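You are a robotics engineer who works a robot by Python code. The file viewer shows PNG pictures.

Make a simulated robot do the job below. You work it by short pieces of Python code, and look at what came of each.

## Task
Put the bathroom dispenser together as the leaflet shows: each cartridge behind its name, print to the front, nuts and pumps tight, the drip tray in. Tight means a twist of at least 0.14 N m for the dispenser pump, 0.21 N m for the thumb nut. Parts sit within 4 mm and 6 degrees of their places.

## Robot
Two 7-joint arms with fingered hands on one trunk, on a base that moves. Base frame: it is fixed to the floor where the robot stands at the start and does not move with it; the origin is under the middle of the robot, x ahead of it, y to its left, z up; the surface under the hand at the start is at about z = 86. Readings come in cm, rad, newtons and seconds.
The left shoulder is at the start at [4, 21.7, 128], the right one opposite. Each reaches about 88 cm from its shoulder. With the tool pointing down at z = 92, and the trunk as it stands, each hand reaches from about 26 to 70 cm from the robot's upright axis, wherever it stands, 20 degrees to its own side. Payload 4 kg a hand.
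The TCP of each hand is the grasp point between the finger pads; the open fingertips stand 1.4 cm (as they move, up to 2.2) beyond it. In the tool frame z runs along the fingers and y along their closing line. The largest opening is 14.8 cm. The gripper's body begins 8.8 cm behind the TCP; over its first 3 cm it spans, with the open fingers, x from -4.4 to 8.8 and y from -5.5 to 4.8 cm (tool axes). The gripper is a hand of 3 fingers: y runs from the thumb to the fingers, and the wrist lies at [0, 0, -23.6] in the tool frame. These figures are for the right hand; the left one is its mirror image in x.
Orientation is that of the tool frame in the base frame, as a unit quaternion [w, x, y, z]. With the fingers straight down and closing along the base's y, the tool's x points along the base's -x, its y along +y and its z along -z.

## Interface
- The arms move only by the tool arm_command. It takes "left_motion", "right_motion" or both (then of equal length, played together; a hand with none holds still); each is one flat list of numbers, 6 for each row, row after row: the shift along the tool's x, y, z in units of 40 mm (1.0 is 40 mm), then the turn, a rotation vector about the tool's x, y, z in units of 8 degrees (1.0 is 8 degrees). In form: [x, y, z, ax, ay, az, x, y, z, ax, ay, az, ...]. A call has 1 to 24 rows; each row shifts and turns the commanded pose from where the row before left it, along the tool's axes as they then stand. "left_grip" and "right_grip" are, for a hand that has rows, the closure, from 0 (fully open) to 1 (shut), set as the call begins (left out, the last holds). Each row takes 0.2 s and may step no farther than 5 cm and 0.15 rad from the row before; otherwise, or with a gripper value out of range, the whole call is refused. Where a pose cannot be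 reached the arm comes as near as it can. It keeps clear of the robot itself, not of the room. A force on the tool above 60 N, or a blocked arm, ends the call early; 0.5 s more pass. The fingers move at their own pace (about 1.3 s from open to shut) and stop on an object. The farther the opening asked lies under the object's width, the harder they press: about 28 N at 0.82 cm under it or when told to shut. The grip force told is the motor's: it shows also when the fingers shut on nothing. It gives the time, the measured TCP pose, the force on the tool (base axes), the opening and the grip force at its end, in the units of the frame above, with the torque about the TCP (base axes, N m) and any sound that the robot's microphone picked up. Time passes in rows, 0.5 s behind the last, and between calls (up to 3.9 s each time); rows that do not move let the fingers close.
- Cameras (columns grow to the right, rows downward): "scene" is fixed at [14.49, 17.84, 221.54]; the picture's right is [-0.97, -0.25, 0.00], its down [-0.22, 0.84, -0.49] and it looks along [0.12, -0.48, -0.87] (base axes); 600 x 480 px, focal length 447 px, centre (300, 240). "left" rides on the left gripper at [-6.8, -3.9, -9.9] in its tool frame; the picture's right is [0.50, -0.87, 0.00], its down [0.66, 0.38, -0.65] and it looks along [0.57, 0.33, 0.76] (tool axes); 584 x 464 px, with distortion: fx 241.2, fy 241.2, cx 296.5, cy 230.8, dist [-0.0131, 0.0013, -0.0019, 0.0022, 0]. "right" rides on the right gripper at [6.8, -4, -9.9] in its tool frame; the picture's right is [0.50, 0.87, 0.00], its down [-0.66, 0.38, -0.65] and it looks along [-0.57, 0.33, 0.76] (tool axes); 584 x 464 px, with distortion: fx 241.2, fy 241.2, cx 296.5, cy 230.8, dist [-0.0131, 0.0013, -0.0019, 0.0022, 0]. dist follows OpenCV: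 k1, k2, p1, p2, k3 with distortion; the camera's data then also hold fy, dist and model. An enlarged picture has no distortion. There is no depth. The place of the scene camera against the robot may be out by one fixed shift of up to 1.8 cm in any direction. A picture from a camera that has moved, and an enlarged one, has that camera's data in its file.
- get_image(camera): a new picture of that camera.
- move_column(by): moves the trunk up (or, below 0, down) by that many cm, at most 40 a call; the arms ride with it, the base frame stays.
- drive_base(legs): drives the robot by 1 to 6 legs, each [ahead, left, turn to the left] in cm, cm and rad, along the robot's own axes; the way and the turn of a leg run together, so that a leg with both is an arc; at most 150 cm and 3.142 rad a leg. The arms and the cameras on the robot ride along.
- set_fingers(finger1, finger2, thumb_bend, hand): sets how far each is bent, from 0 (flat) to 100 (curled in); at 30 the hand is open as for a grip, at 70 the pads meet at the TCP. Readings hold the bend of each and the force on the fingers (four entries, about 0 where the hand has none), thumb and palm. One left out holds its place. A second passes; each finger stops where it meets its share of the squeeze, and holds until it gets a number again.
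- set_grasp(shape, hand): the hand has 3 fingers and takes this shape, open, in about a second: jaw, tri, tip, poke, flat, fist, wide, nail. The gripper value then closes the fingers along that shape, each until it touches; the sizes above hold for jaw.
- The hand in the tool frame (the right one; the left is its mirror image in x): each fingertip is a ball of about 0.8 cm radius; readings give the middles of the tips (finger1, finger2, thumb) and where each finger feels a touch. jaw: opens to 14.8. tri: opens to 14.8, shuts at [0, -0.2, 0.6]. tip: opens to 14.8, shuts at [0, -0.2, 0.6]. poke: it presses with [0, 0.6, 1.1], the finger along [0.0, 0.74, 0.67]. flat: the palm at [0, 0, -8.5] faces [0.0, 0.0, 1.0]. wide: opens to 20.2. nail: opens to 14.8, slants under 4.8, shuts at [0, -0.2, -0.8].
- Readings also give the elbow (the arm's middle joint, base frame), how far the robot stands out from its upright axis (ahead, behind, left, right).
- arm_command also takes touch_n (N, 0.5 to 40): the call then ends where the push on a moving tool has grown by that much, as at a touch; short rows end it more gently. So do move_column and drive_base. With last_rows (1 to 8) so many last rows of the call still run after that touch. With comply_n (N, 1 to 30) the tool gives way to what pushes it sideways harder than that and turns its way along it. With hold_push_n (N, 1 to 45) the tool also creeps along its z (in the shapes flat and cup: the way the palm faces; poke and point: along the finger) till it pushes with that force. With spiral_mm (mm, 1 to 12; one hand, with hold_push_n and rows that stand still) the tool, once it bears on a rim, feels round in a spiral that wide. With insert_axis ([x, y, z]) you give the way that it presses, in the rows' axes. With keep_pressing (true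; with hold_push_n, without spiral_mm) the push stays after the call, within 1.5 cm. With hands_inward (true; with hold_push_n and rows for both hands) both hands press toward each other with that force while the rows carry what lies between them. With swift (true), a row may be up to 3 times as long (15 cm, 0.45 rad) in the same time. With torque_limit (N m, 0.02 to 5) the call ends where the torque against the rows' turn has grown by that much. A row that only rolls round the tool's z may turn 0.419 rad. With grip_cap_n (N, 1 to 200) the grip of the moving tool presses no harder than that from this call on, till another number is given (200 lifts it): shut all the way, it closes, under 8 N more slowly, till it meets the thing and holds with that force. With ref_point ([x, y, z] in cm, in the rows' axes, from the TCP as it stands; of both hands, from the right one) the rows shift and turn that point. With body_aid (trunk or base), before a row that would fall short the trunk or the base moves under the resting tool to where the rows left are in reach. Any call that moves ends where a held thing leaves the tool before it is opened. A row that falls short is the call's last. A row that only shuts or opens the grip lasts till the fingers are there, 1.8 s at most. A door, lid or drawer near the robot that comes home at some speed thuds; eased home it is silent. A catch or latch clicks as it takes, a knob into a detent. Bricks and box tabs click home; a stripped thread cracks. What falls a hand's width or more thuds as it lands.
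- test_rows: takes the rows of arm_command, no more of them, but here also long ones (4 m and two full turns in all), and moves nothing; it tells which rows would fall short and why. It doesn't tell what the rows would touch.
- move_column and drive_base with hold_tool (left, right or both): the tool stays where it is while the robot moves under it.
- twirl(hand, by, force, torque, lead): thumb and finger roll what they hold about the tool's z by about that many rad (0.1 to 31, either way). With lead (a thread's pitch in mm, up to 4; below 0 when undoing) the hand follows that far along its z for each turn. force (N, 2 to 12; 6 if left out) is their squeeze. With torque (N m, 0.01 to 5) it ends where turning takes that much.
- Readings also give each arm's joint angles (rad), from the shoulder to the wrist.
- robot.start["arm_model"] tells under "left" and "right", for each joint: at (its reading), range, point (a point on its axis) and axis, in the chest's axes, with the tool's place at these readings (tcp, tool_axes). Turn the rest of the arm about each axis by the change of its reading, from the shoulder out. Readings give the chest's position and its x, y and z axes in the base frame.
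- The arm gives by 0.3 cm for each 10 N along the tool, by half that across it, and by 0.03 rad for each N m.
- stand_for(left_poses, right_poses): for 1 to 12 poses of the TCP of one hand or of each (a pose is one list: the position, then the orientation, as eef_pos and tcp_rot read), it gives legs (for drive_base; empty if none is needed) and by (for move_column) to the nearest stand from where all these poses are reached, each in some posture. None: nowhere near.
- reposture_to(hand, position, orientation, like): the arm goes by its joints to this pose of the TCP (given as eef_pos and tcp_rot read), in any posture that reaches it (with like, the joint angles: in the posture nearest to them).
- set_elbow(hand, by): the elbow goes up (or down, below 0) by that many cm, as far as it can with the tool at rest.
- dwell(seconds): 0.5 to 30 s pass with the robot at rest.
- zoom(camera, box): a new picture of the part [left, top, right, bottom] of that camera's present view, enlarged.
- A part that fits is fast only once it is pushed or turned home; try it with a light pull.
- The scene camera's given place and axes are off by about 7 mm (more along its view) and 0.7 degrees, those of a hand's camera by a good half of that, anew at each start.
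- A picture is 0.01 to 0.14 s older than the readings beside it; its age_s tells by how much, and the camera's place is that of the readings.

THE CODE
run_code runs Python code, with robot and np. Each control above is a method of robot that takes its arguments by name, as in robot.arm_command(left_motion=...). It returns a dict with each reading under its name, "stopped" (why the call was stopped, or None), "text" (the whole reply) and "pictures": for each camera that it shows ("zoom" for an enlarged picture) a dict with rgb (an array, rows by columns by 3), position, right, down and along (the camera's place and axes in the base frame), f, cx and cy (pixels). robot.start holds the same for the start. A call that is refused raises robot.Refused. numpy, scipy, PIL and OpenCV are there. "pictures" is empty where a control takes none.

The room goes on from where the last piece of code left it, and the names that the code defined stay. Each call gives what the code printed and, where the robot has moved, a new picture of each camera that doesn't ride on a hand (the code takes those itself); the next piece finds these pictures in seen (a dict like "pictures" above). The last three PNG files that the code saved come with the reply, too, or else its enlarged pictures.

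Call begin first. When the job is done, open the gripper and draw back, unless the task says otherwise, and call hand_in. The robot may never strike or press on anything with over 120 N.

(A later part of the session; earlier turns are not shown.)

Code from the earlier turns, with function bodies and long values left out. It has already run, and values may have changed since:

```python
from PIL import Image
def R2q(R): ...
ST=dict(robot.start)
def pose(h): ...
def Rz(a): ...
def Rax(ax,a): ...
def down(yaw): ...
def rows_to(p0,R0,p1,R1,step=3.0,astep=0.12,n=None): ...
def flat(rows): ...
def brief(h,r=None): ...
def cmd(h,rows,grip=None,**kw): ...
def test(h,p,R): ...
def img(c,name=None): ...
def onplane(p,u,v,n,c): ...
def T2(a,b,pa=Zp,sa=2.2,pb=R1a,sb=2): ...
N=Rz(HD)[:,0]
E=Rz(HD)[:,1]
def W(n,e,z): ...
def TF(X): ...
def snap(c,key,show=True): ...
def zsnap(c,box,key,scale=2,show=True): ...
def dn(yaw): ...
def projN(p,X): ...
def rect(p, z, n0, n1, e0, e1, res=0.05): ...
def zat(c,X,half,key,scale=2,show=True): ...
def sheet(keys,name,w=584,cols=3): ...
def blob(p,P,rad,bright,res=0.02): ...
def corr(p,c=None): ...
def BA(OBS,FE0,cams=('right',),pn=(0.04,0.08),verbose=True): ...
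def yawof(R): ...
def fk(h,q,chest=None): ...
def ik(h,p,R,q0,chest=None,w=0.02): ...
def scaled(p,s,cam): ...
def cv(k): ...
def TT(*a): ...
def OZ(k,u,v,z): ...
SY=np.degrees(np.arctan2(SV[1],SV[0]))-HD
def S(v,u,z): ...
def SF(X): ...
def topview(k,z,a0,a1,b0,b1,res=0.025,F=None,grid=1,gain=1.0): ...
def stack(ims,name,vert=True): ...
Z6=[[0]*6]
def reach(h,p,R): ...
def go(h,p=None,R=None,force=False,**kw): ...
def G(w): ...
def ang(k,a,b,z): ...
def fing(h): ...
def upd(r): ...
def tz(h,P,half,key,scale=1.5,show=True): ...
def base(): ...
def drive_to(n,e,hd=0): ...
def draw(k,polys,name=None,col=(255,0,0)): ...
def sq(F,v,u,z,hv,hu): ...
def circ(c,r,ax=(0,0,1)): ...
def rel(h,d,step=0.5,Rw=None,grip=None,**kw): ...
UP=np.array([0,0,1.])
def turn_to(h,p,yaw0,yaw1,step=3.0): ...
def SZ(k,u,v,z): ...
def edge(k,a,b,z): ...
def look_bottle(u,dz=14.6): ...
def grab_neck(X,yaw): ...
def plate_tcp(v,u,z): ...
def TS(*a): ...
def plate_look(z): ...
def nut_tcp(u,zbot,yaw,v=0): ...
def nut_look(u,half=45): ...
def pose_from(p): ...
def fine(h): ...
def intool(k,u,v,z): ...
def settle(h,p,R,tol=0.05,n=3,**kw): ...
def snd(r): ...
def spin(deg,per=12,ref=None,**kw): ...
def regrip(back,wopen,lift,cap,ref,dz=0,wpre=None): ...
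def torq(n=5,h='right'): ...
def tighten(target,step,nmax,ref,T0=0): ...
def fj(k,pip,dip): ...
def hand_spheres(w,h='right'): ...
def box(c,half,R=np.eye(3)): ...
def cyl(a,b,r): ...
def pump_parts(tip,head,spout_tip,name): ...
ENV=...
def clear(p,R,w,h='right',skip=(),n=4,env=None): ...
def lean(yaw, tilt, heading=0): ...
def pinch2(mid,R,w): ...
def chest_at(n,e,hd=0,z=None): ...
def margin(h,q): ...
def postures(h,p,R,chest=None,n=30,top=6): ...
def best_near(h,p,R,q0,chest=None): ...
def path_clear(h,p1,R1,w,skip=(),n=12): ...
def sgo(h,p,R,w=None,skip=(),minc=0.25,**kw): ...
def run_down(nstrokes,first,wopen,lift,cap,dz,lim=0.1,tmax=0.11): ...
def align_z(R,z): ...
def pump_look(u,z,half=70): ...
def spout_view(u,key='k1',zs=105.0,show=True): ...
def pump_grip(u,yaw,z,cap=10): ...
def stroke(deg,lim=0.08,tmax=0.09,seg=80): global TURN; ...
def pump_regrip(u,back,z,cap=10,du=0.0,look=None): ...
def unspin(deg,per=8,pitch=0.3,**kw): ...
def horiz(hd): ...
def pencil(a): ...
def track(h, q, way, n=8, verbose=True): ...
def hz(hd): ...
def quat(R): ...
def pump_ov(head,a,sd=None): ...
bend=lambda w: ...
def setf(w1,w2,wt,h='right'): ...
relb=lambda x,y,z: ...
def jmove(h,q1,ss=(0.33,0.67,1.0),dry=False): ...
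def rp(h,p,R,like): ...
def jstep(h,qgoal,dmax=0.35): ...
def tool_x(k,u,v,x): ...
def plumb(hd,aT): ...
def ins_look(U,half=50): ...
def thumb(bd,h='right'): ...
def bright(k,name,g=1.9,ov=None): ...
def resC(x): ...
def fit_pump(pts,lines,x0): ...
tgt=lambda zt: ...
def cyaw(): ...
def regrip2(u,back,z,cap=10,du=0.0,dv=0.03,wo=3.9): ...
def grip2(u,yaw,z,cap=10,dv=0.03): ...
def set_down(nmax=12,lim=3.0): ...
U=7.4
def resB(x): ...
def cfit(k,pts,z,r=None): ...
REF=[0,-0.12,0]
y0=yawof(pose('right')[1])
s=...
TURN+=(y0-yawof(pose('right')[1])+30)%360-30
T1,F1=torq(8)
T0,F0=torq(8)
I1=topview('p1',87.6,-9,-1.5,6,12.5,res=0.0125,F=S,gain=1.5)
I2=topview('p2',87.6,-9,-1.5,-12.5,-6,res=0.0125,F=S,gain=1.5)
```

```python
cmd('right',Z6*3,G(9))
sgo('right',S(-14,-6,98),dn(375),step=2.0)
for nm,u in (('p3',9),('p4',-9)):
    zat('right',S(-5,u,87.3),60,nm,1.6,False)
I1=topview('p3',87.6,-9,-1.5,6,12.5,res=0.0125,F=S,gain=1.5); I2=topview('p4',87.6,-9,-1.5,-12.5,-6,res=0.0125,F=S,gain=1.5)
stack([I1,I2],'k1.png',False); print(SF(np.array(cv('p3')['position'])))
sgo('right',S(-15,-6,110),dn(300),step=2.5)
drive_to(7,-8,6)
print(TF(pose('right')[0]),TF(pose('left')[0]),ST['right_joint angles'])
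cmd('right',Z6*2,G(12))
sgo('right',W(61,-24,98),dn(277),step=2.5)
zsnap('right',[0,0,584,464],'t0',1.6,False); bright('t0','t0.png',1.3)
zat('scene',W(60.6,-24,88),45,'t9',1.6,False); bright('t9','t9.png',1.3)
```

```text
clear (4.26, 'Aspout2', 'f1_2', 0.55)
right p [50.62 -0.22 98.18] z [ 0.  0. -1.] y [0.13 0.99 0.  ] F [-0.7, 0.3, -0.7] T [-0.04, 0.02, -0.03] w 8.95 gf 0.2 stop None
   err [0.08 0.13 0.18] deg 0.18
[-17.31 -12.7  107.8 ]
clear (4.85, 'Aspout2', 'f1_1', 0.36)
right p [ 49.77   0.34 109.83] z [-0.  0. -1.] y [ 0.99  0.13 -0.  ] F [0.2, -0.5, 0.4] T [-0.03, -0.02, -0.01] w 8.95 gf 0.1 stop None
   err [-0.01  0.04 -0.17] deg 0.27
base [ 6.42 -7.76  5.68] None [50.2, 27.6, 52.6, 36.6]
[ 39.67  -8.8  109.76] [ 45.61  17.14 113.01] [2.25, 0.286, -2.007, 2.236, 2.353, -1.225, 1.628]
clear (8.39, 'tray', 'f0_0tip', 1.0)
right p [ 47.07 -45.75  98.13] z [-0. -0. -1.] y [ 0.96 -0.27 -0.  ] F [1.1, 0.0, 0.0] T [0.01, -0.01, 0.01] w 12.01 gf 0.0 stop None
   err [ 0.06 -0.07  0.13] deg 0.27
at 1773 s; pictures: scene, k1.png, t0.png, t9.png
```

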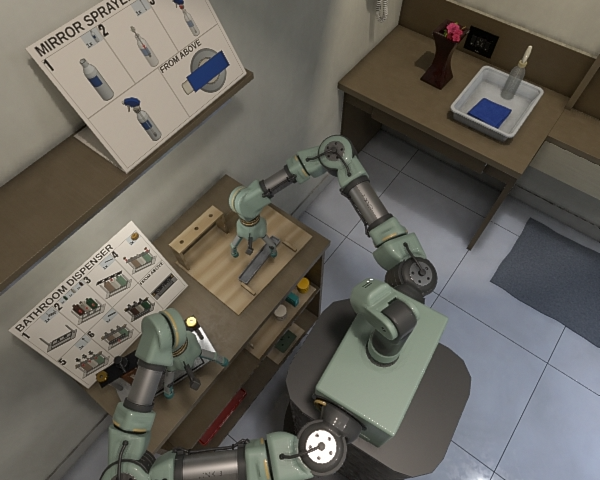

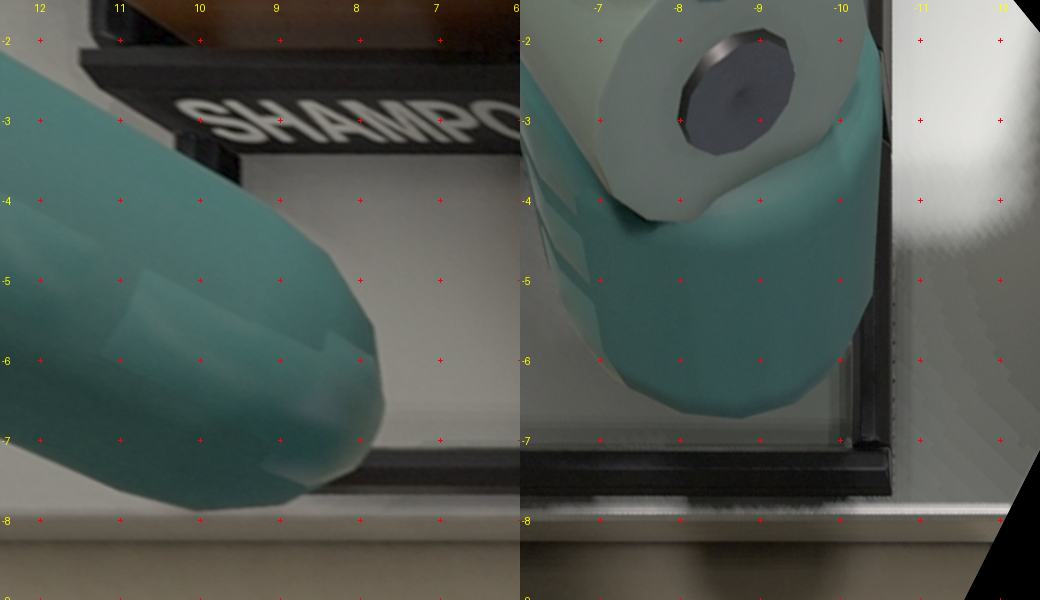

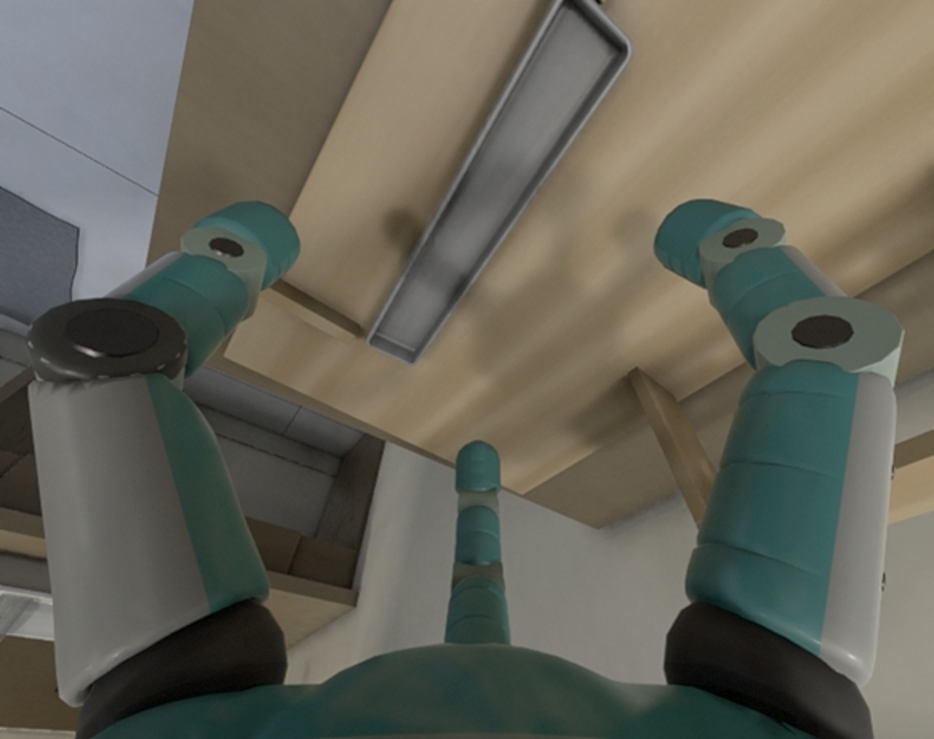

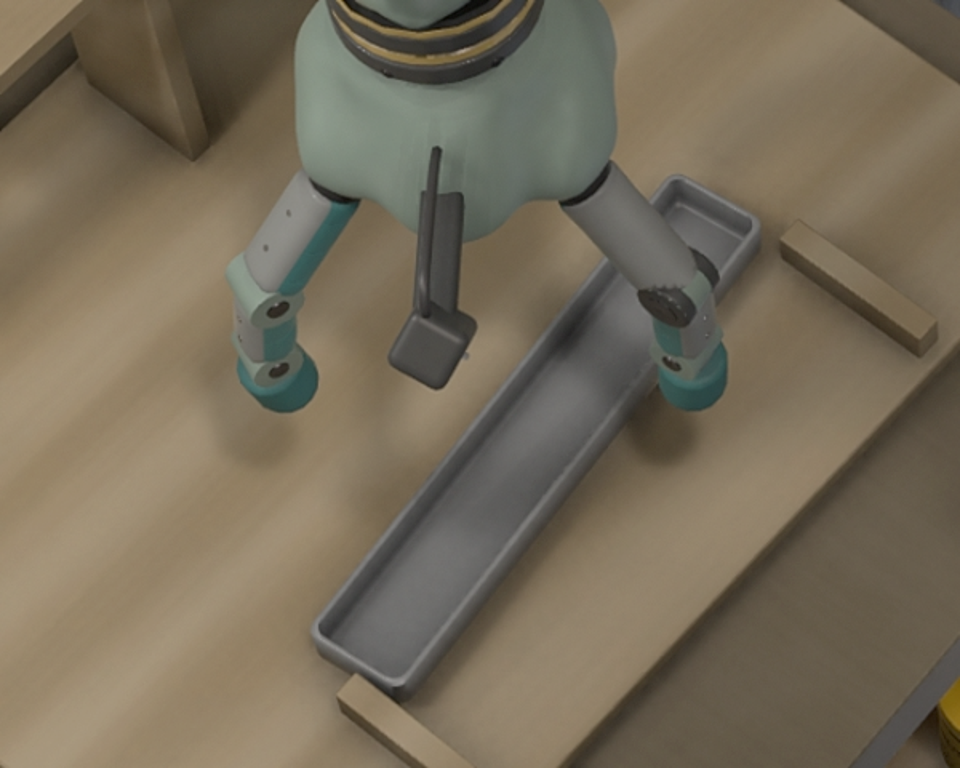

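```python
sgo('right',W(60.5,-21,100),dn(300),step=2.5)
zat('right',W(60.6,-24,88),190,'t1',1.6,False); print(TF(np.array(cv('t1')['position'])))
zat('right',W(61.3,-32.5,88),50,'t1r',1.4,False); zat('right',W(60,-15.5,88),70,'t1l',1.4,False)
turn_to('right',W(60.5,-27,100),300,420)
zat('right',W(61.3,-32.5,88),70,'t2r',1.4,False); zat('right',W(60,-15.5,88),50,'t2l',1.4,False); print(TF(np.array(cv('t2r')['position'])))
zt=88.2
row=lambda a,b: (stack([topview(a,zt,56.5,64.5,-19,-12,res=0.014,gain=1.3),topview(b,zt,56.5,64.5,-36.5,-29.5,res=0.014,gain=1.3)],'_r.png',False),Image.open('_r.png').copy())[1]
stack([row('t1l','t1r'),row('t2l','t2r')],'k1.png',True)
import os; os.remove('_r.png')
```

```text
clear (8.5, 'tray', 'f0_0tip', 0.0)
right p [ 47.79 -42.65  99.99] z [ 0.  0. -1.] y [0.99 0.13 0.  ] F [-0.2, -0.1, -0.1] T [0.0, 0.02, 0.03] w 12.01 gf 0.1 stop None
   err [ 0.08  0.07 -0.01] deg 0.08
[ 53.77 -17.06 109.6 ]
right p [ 45.26 -48.37  99.89] z [ 0.    0.01 -1.  ] y [-0.61  0.79  0.  ] F [0.0, 0.0, 0.2] T [0.01, 0.02, 0.01] w 12.01 gf 0.1 stop None
   err [-0.13 -0.11 -0.11] deg 0.41
[ 60.54 -34.72 109.62]
at 1778 s; pictures: scene, k1.png
```

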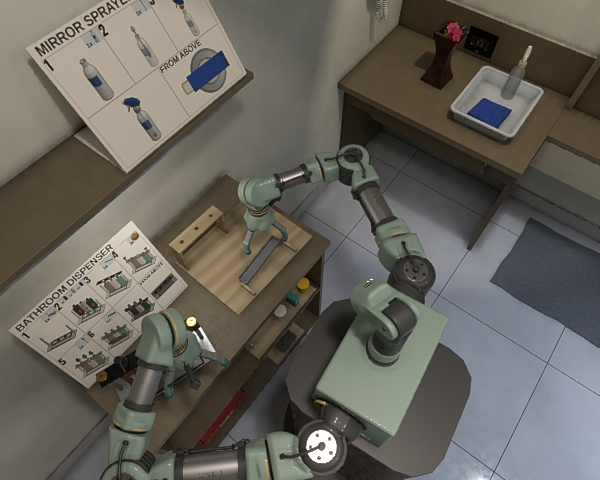

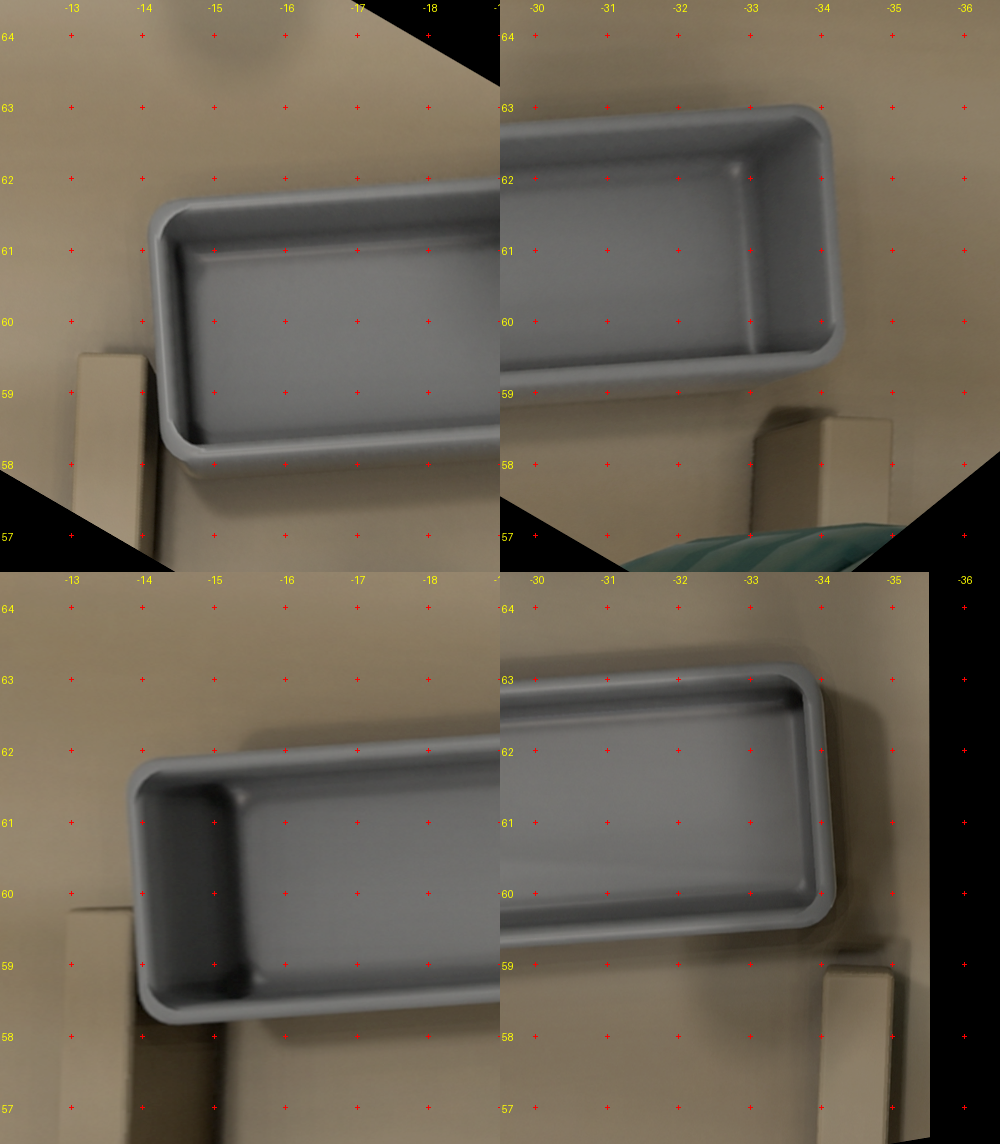

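```python
hT=4.07; nT=Rz(hT)@N; eT=Rz(hT)@E; cT=W(60.62,-24.1,0)
def tray_ov(c,nT,eT,up=UP,col=(255,0,0)):
    # c: middle of the tray's underside
    rim=[c+nT*a*1.83+eT*b*10.0+up*1.38 for a,b in ((1,1),(1,-1),(-1,-1),(-1,1),(1,1))]
    bot=[c+nT*a*1.75+eT*b*9.92 for a,b in ((1,1),(1,-1),(-1,-1),(-1,1),(1,1))]
    return [(rim,col),(bot,(255,255,0))]
RT=lean(270+hT,4,hT)
wall=cT-nT*1.68+UP*88.0
pT=wall+RT[:,1]*0.33-RT[:,2]*0.6
turn_to('right',W(59,-24,98),cyaw(),274)
cmd('right',Z6*4,G(2.7),grip_cap_n=14)
go('right',pT+UP*2.2,RT,step=1.5); settle('right',pT+UP*2.2,RT); fing('right'); print(ST['right_joint angles'])
ov=tray_ov(cT+UP*86.9,nT,eT)
zat('right',wall,130,'k1',1.5,False); bright('k1','k1.png',1.3,ov=ov)
zat('scene',wall,45,'k2',1.5,False); bright('k2','k2.png',1.3,ov=ov)
```

```text
right p [ 45.13 -45.01  98.22] z [-0. -0. -1.] y [ 0.95 -0.32 -0.  ] F [0.0, 0.4, 0.4] T [-0.02, 0.05, -0.01] w 12.01 gf 0.0 stop None
   err [-0.04 -0.1   0.22] deg 0.26
right p [ 45.28 -44.93  90.83] z [ 0.07 -0.02 -1.  ] y [ 0.94 -0.32  0.07] F [-0.1, 0.0, -1.0] T [-0.04, -0.02, 0.03] w 2.73 gf 0.0 stop None
   err [-0.02  0.25  0.01] deg 0.14
settled 3 T [ 59.31 -24.28  90.94] S [ 11.55 -43.33  90.94] err [ 0.04 -0.11  0.12] deg 0.18 None
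{'bend': [63.0, 63.0, 63.0], 'finger forces': [0.0, 0.1, 0.0, 0.0, 0.0, 0.0], 'fingertips': [[1.75, 1.14, 0.64], [-1.83, 1.02, 0.57], [-0.01, -2.22, 0.59]]}
[1.724, 0.649, -2.145, 1.765, 1.868, -1.227, 1.478]
at 1789 s; pictures: scene, k1.png, k2.png
```

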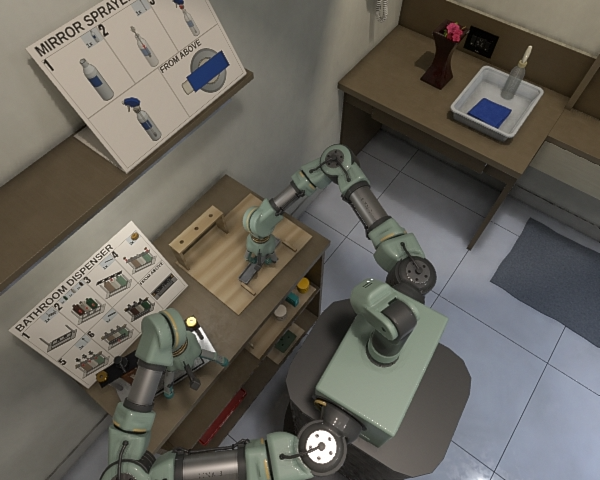

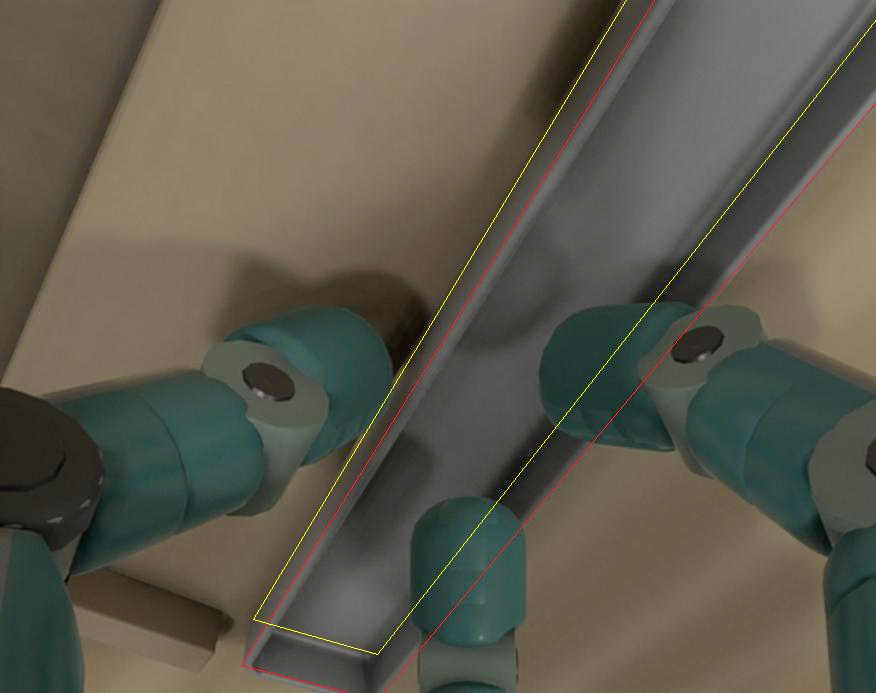

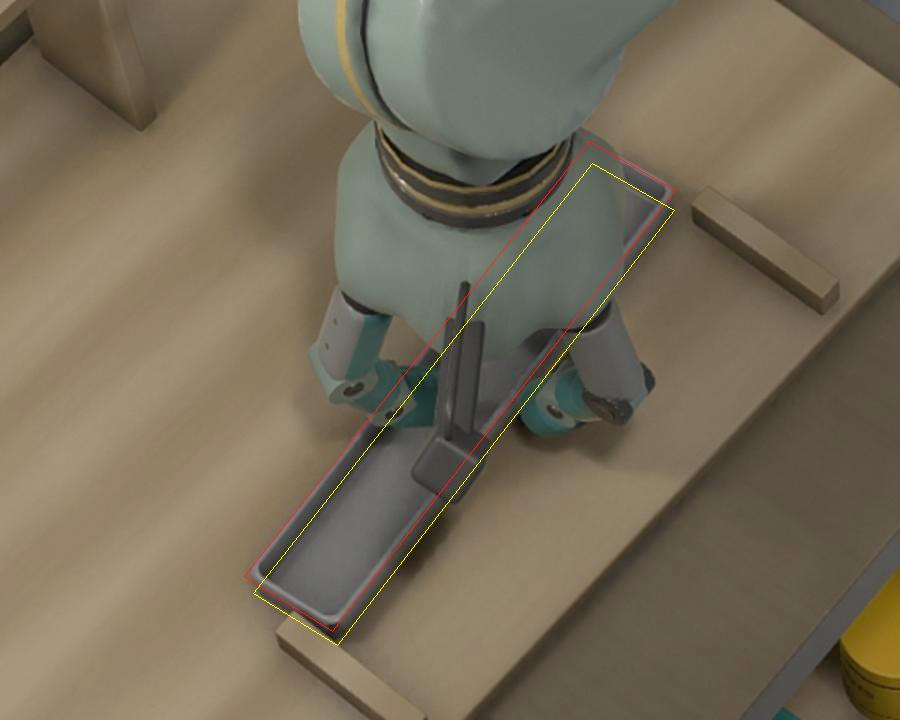

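```python
r=go('right',pT+UP*0.5,RT,step=0.4,touch_n=1.5,quiet=True); assert not r['stopped']
for i in range(9):
    r=cmd('right',[[0,0,0.1/4,0,0,0]]); T,F=torq(1); print(TF(pose('right')[0]),F,ST['right_finger forces'])
    if F[2]>0.8: break
cmd('right',[[0,0,-0.2/4,0,0,0]])
cmd('right',Z6*3,G(1.3),grip_cap_n=14); fing('right'); print(torq(1))
cmd('right',Z6*5,1.0,grip_cap_n=14); fing('right'); print(torq(2),ST['right_grip_width'],ST['right_finger_force'],TF(pose('right')[0]))
zat('right',wall,130,'k1',1.5,False); bright('k1','k1.png',1.3,ov=ov)
zat('scene',wall,45,'k2',1.5,False); bright('k2','k2.png',1.3,ov=ov)
```

```text
[ 59.21 -24.1   89.11] [0.   0.09 0.15] [0.0, 0.1, 0.0, 0.0, 0.0, 0.0]
[ 59.26 -24.13  89.  ] [ 0.28 -0.04 -0.1 ] [0.0, 0.0, 0.1, 0.0, 0.1, 0.0]
[ 59.31 -24.16  88.97] [ 0.03  0.2  -0.11] [0.0, 0.1, 0.0, 0.0, 0.0, 0.0]
[ 59.19 -24.15  88.84] [ 0.03  0.01 -0.19] [0.4, 0.0, 0.0, 0.1, 0.0, 0.1]
[ 59.17 -24.19  88.78] [ 0.6  -0.23  1.86] [2.4, 0.0, 0.1, 0.0, 0.0, 0.0]
{'bend': [70.0, 70.0, 67.0], 'finger forces': [0.8, 0.8, 0.0, 0.0, 1.6, 0.0], 'fingertips': [[0.73, 0.5, 0.38], [-0.84, 0.58, 0.35], [-0.03, -1.05, 0.5]], 'touch': [[0.85, -0.22, 0.33], [-0.86, -0.08, 0.26], [-0.05, -0.47, 0.5]]}
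(array([-0.05,  0.  , -0.01]), array([ 0.04, -0.59,  0.49]))
{'bend': [67.0, 69.0, 68.0], 'finger forces': [0.0, 0.3, 0.0, 0.0, 0.3, 0.1], 'fingertips': [[1.22, 0.72, 0.67], [-0.88, 0.62, 0.64], [0.01, -1.28, 0.69]]}
(array([0.01, 0.03, 0.01]), array([-0.17, -0.69,  0.14])) 0.61 13.4 [ 59.2  -24.24  88.82]
at 1801 s; pictures: scene, k1.png, k2.png
```

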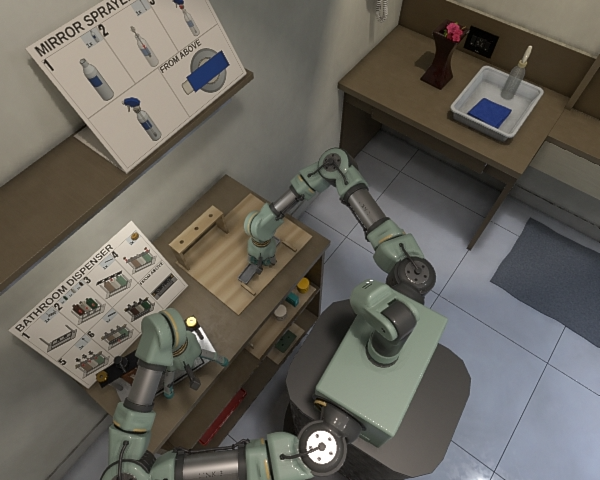

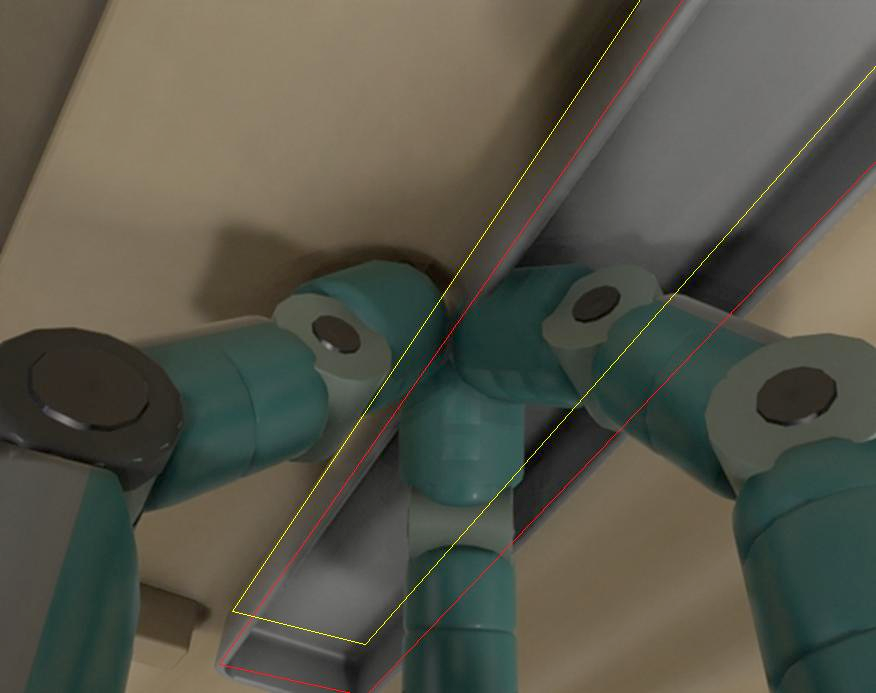

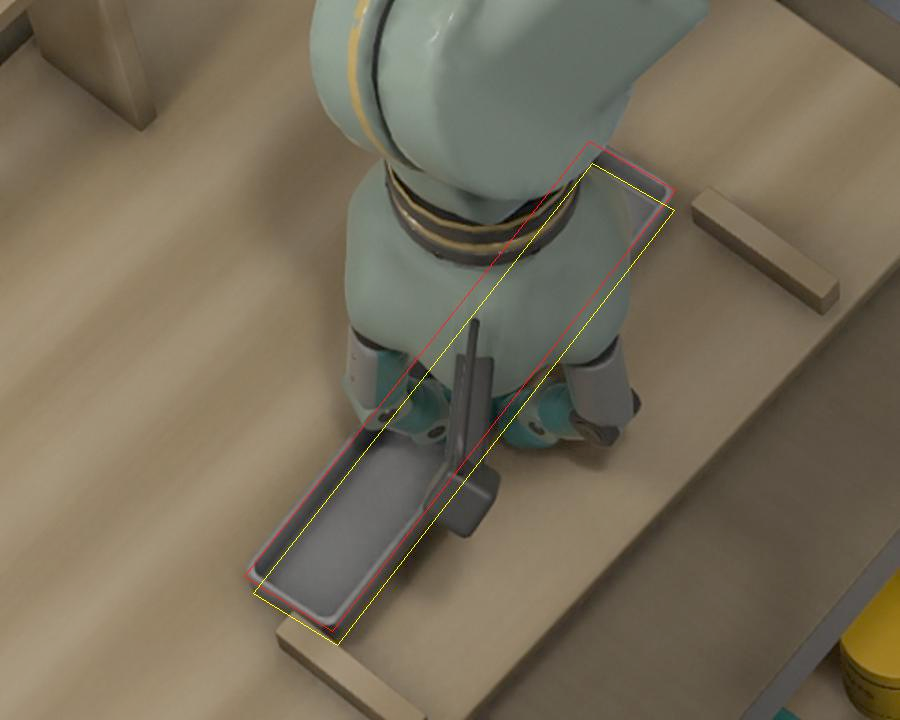

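```python
upd(robot.dwell(seconds=1.5)); fing('right'); print(ST['right_grip_width'],ST['right_finger_force'])
r=cmd('right',Z6*5,1.0,grip_cap_n=14); fing('right'); print(ST['right_grip_width'],ST['right_finger_force']); print(r['text'][-900:])
zat('right',wall,60,'k1',1.5,False); bright('k1','k1.png',1.3,ov=ov)
```

```text
{'bend': [71.0, 71.0, 68.0], 'finger forces': [0.0, 13.5, 0.0, 0.0, 11.7, 0.0], 'fingertips': [[0.73, 0.46, 0.39], [-0.43, 0.37, 0.48], [-0.03, -1.04, 0.51]], 'touch': [None, [-0.2, 0.09, 0.4], [0.09, -0.53, 0.56]]}
0.61 14.0
{'bend': [71.0, 71.0, 68.0], 'finger forces': [0.0, 13.8, 0.0, 0.0, 11.4, 0.0], 'fingertips': [[0.73, 0.46, 0.39], [-0.43, 0.37, 0.48], [-0.03, -1.04, 0.51]], 'touch': [None, [-0.22, 0.12, 0.51], [-0.03, -0.52, 0.43]]}
0.58 14.0
]
right_eef_pos: [45.27, -45.21, 88.83]
right_tcp_rot: [0.028, 0.81, 0.586, 0.021]
right_force: [-0.1, 0.3, 0.6]
right_mean force: [-0.11, -0.27, -0.03]
right_ft_torque: [-0.01, 0.02, 0.0]
right_grip_width: 0.58
right_finger_force: 14.0
right_shape: jaw
right_bend: [71.0, 71.0, 68.0]
right_finger forces: [0.0, 13.8, 0.0, 0.0, 11.4, 0.0]
right_fingertips: [[0.73, 0.46, 0.39], [-0.43, 0.37, 0.48], [-0.03, -1.04, 0.51]]
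right_touch: [-, [-0.22, 0.12, 0.51], [-0.03, -0.52, 0.43]]
right_joint angles: [1.696, 0.637, -2.169, 1.749, 1.829, -1.182, 1.466]
right_elbow: [24.02, -59.2, 126.71]
right joints allow a turn about the tool's z of: [1.571, -4.538]
trunk travel left (down, up): [-41.5, 9.1]
robot x, y, heading: [2.94, -9.64, -0.297]
stands out: [55.2, 27.6, 52.4, 49.3]
chest position: [3.29, -9.79, 124.29]
chest axes: [[0.957, -0.2902, -0.0047], [0.2902, 0.957, 0.0], [0.0045, -0.0014, 1.0]]
at 1803 s; pictures: scene, k1.png
```

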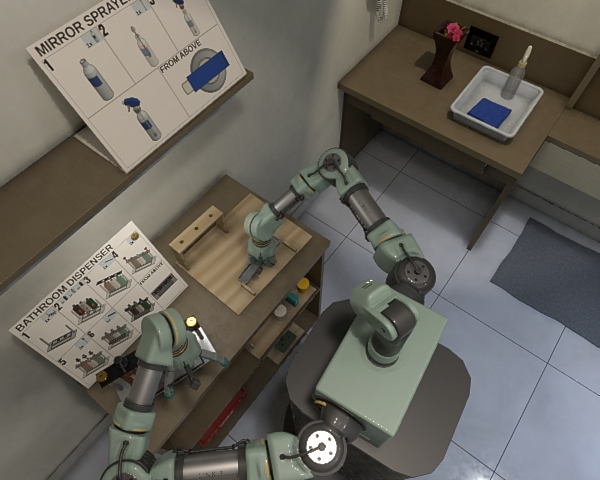

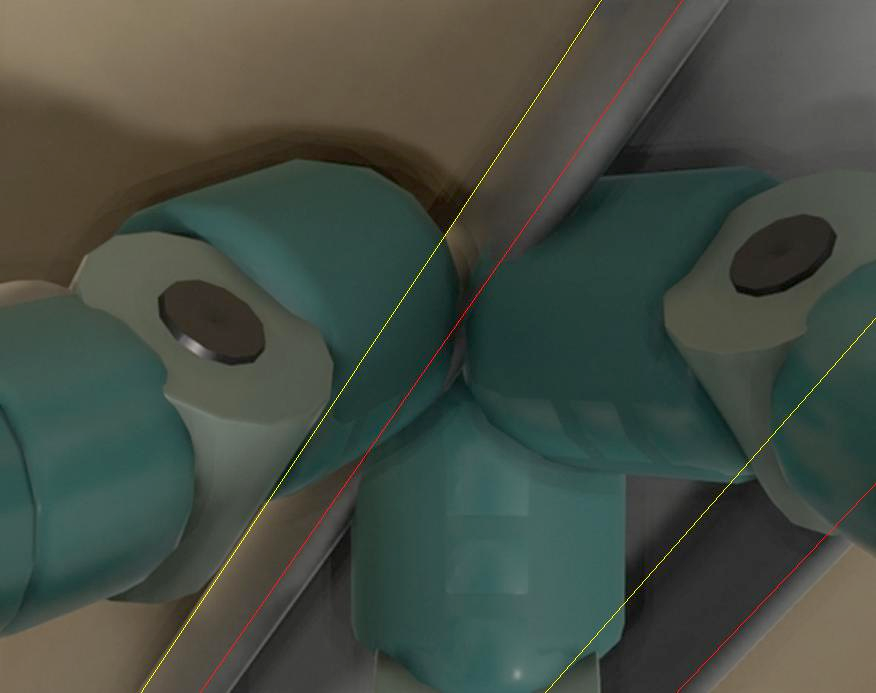

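```python
cmd('right',Z6*5,G(2.7),grip_cap_n=12); upd(robot.dwell(seconds=0.8)); fing('right')
cmd('right',[[0,-0.19/4,0,0,0,0]]*2)
upd(robot.set_fingers(finger1=64,finger2=64,hand='right')); fing('right')
upd(robot.set_fingers(thumb_bend=68,hand='right')); fing('right')
upd(robot.set_fingers(thumb_bend=78,hand='right')); fing('right')
upd(robot.dwell(seconds=1.0)); fing('right'); print(torq(2),TF(pose('right')[0]))
zat('right',wall,130,'k1',1.5,False); bright('k1','k1.png',1.3,ov=ov)
zat('scene',wall,45,'k2',1.5,False); bright('k2','k2.png',1.3,ov=ov)
```

```text
{'bend': [63.0, 63.0, 63.0], 'finger forces': [0.1, 0.1, 0.1, 0.0, 0.0, 0.0], 'fingertips': [[1.88, 1.02, 0.61], [-1.86, 1.11, 0.62], [-0.01, -2.05, 0.61]]}
{'bend': [64.0, 64.0, 63.0], 'finger forces': [0.1, 0.3, 0.0, 0.0, 0.0, 0.0], 'fingertips': [[1.56, 0.87, 0.57], [-1.63, 0.86, 0.52], [-0.01, -2.05, 0.61]]}
{'bend': [64.0, 64.0, 68.0], 'finger forces': [0.1, 0.2, 0.1, 0.0, 0.0, 0.0], 'fingertips': [[1.56, 0.87, 0.57], [-1.68, 1.03, 0.62], [0.0, -1.21, 0.61]]}
{'bend': [63.0, 64.0, 70.0], 'finger forces': [4.3, 7.8, 0.1, 0.1, 8.2, 0.0], 'fingertips': [[1.71, 1.08, 0.7], [-1.61, 1.1, 0.77], [-0.02, -0.27, 0.19]], 'touch': [[1.67, 0.48, 0.64], [-1.71, 0.44, 1.1], [0.03, 0.25, 0.37]]}
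{'bend': [63.0, 64.0, 70.0], 'finger forces': [4.5, 8.1, 0.0, 0.0, 8.2, 0.0], 'fingertips': [[1.71, 1.08, 0.7], [-1.61, 1.1, 0.77], [-0.02, -0.27, 0.19]], 'touch': [[1.73, 0.55, 0.6], [-1.72, 0.44, 1.13], [0.02, 0.23, 0.42]]}
(array([-0.12, -0.01, -0.03]), array([ 0.26, -1.52,  2.32])) [ 58.93 -24.18  88.85]
at 1812 s; pictures: scene, k1.png, k2.png
```

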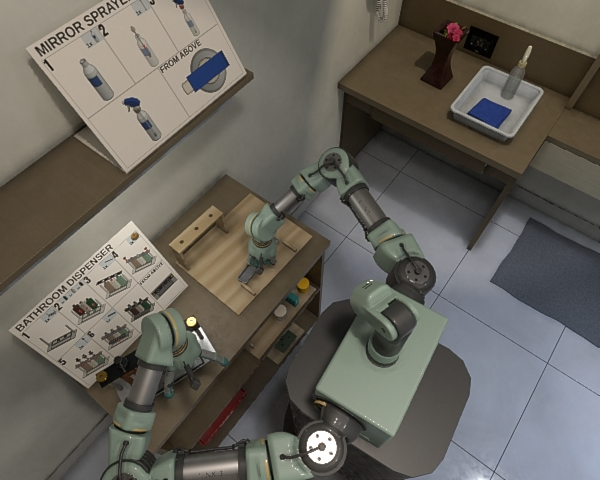

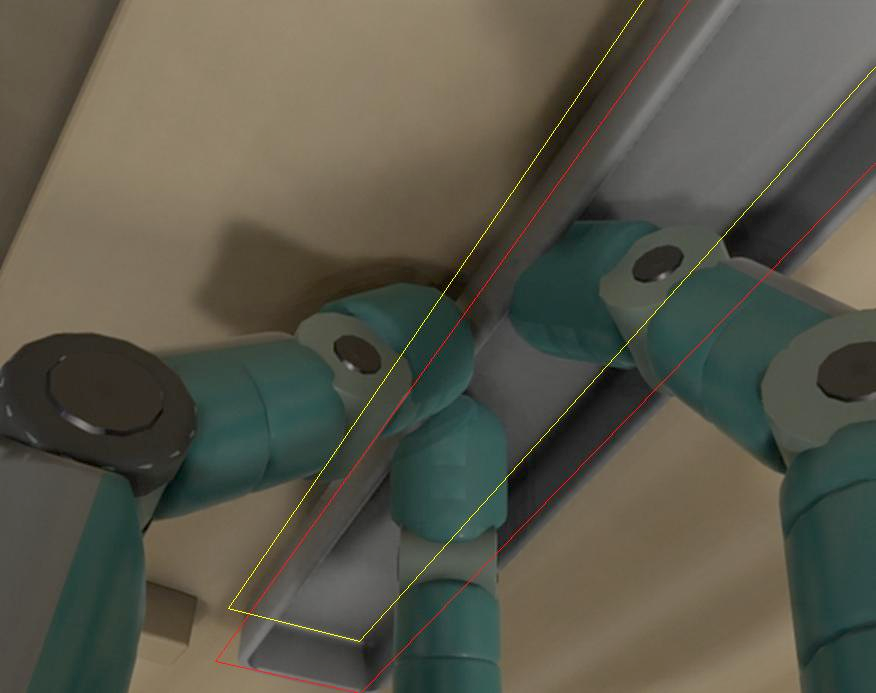

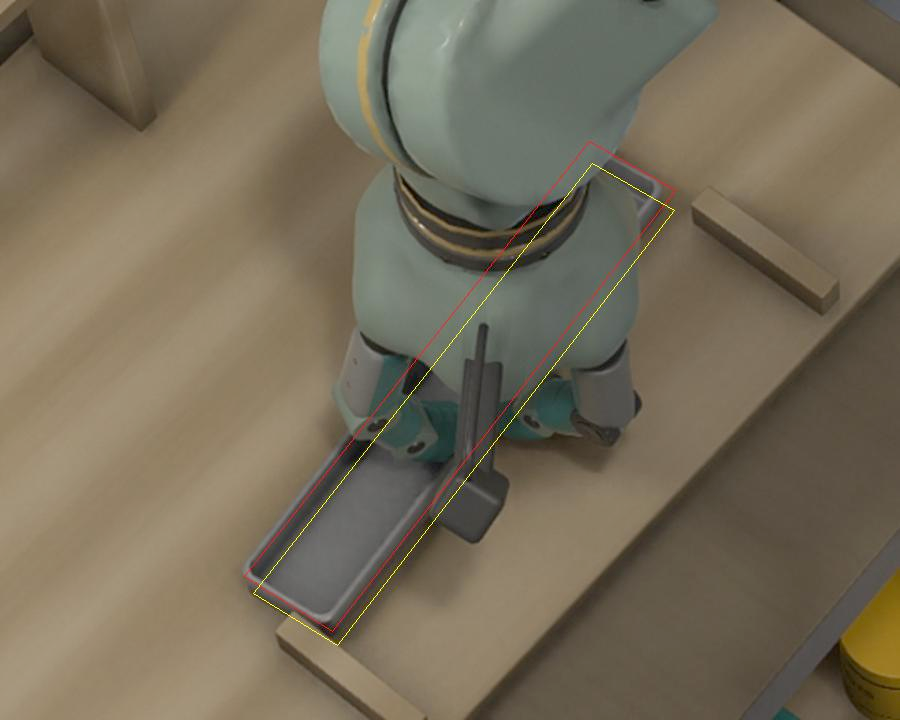

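```python
upd(robot.set_fingers(thumb_bend=64,hand='right')); fing('right')
cmd('right',Z6*4,G(2.3),grip_cap_n=12); upd(robot.dwell(seconds=0.8)); fing('right')
zat('scene',wall,45,'k2',1.5,False)
rel('right',UP*0.4,step=0.2)
RT=lean(270+hT-0.6,8,hT)
wall=cT-nT*1.45+UP*88.2
pT=wall+RT[:,1]*0.3-RT[:,2]*0.6
go('right',pT+UP*0.45,RT,step=0.2,astep=0.02,touch_n=2); settle('right',pT+UP*0.45,RT)
upd(robot.set_fingers(finger1=66.5,finger2=66.5,thumb_bend=65.5,hand='right')); fing('right')
for i in range(10):
    r=cmd('right',[[0,-0.014/4,0.1/4,0,0,0]]); T,F=torq(1); print(TF(pose('right')[0]),F,ST['right_finger forces'])
    if F[2]>1.0: break
fing('right')
zat('right',wall,90,'k1',1.5,False); bright('k1','k1.png',1.3,ov=ov); bright('k2','k2.png',1.3,ov=ov)
```

```text
{'bend': [64.0, 66.0, 64.0], 'finger forces': [0.1, 2.5, 0.1, 0.1, 0.0, 0.0], 'fingertips': [[1.63, 0.91, 0.55], [-1.6, 0.5, 0.59], [-0.02, -1.39, 0.21]], 'touch': [None, [-1.56, -0.12, 0.99], None]}
{'bend': [64.0, 64.0, 64.0], 'finger forces': [0.1, 0.0, 0.0, 0.0, 0.1, 0.0], 'fingertips': [[1.63, 0.91, 0.55], [-1.69, 1.01, 0.52], [-0.05, -1.85, 0.62]]}
right S [ 11.09 -43.42  89.27] T [ 58.85 -24.23  89.27] moved [ 0.   -0.08  0.55] F [-0.2, -0.3, -0.7] stop None
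right p [ 45.47 -45.16  89.22] z [ 0.13 -0.04 -0.99] y [ 0.94 -0.32  0.14] F [-0.4, -0.2, -0.3] T [0.0, 0.02, -0.02] w 2.31 gf 0.1 stop None
   err [ 0.02  0.07 -0.07] deg 0.35
settled 3 T [ 59.33 -24.15  89.27] S [ 11.52 -43.2   89.27] err [-0.04  0.06 -0.01] deg 0.18 None
{'bend': [66.0, 66.0, 65.0], 'finger forces': [0.1, 0.0, 0.0, 0.1, 0.1, 0.0], 'fingertips': [[1.38, 0.71, 0.61], [-1.27, 0.85, 0.56], [-0.01, -1.7, 0.6]]}
[ 59.39 -24.08  89.24] [ 0.01 -0.17 -0.12] [0.1, 0.1, 0.0, 0.0, 0.1, 0.1]
[ 59.38 -24.07  89.16] [ 0.03 -0.04  0.04] [0.1, 0.0, 0.1, 0.1, 0.0, 0.0]
[ 59.32 -24.19  89.09] [-0.48  0.16  0.05] [0.0, 0.1, 0.0, 0.1, 0.1, 0.0]
[ 59.38 -24.35  89.  ] [ 0.4   0.12 -0.13] [0.0, 0.0, 0.0, 0.0, 0.1, 0.0]
[ 59.35 -24.33  88.95] [ 0.05 -0.47 -0.14] [0.0, 0.0, 0.1, 0.0, 0.1, 0.1]
[ 59.28 -24.46  88.91] [0.16 0.05 1.22] [1.6, 0.0, 0.0, 0.0, 0.1, 0.1]
{'bend': [66.0, 66.0, 65.0], 'finger forces': [1.6, 0.0, 0.0, 0.0, 0.1, 0.1], 'fingertips': [[1.29, 0.72, 0.62], [-1.27, 0.85, 0.56], [-0.01, -1.7, 0.6]], 'touch': [[1.41, 0.32, 1.46], None, None]}
at 1826 s; pictures: scene, k1.png, k2.png
```

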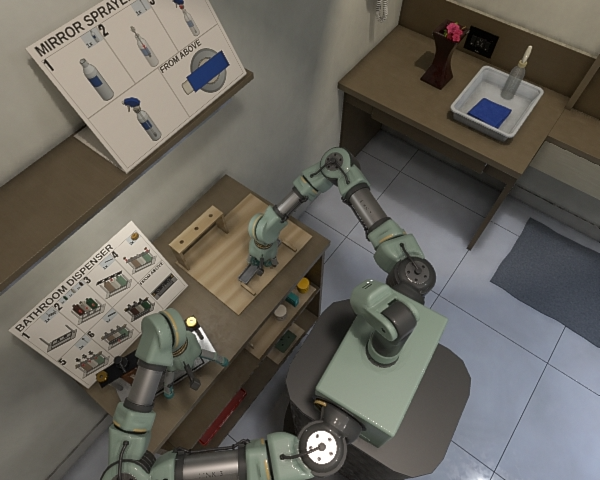

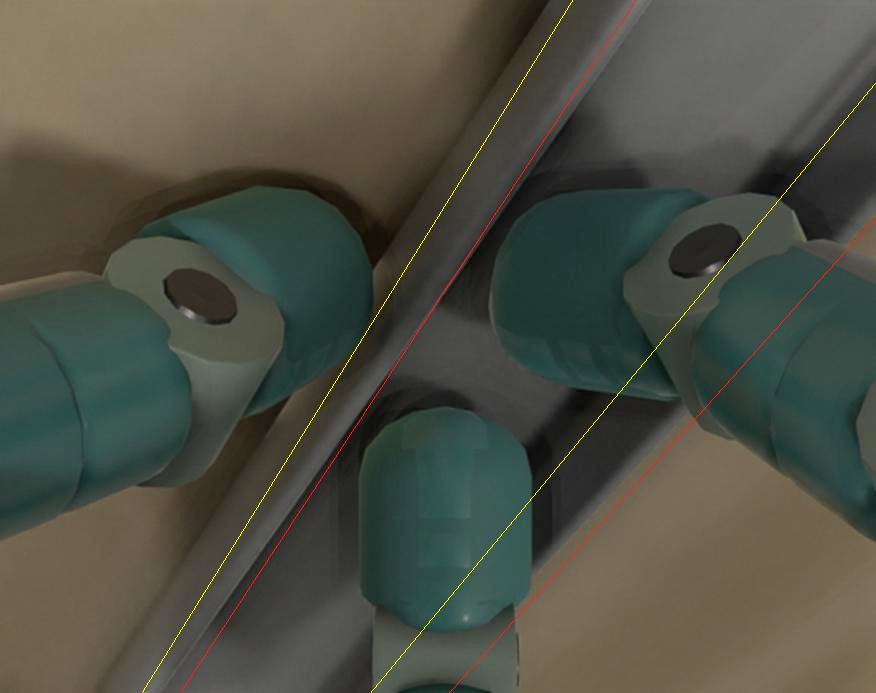

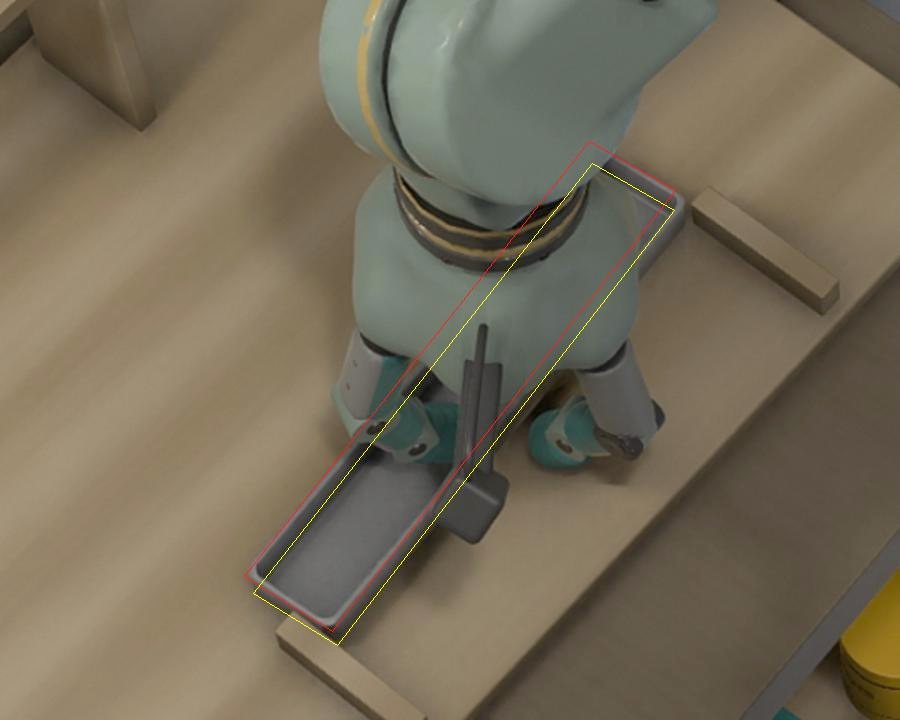

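```python
rel('right',UP*1.6,step=0.4)
hT=2.8; nT=Rz(hT)@N; eT=Rz(hT)@E
RT=lean(270+hT,15,hT)
wall=W(58.68,-24.2,88.28)
pT=wall+RT[:,1]*0.25-RT[:,2]*0.6
go('right',pT+UP*1.5,RT,step=0.3,astep=0.04,touch_n=2); settle('right',pT+UP*1.5,RT)
upd(robot.set_fingers(finger1=67.5,finger2=67.5,thumb_bend=67,hand='right')); fing('right')
zat('right',wall,150,'k1',1.6,False)
zat('scene',wall,45,'k2',1.5,False)
I1=topview('k1',88.3,56.5,64,-35.5,-17,res=0.02,gain=1.3); I2=topview('k2',88.3,56.5,64,-35.5,-13,res=0.0243,gain=1.3)
stack([I1,I2],'k3.png',True); print(TF(np.array(cv('k1')['position'])))
```

```text
right S [ 11.65 -43.14  90.24] T [ 59.47 -24.13  90.24] moved [0.3  0.23 1.33] F [0.3, 0.4, -0.9] stop None
right p [ 44.78 -45.08  90.52] z [ 0.24 -0.08 -0.97] y [ 0.91 -0.33  0.26] F [-0.9, 0.0, 0.1] T [-0.01, 0.01, 0.01] w 1.39 gf 0.0 stop None
   err [-0.1  -0.08  0.1 ] deg 0.26
settled 3 T [ 58.69 -24.07  90.42] S [ 10.89 -43.32  90.42] err [-0.02  0.15 -0.  ] deg 0.28 None
{'bend': [67.0, 67.0, 67.0], 'finger forces': [0.0, 0.0, 0.0, 0.0, 0.0, 0.0], 'fingertips': [[1.11, 0.68, 0.56], [-1.17, 0.65, 0.48], [-0.04, -1.27, 0.63]]}
[ 52.2  -17.74  98.84]
at 1831 s; pictures: scene, k3.png
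```

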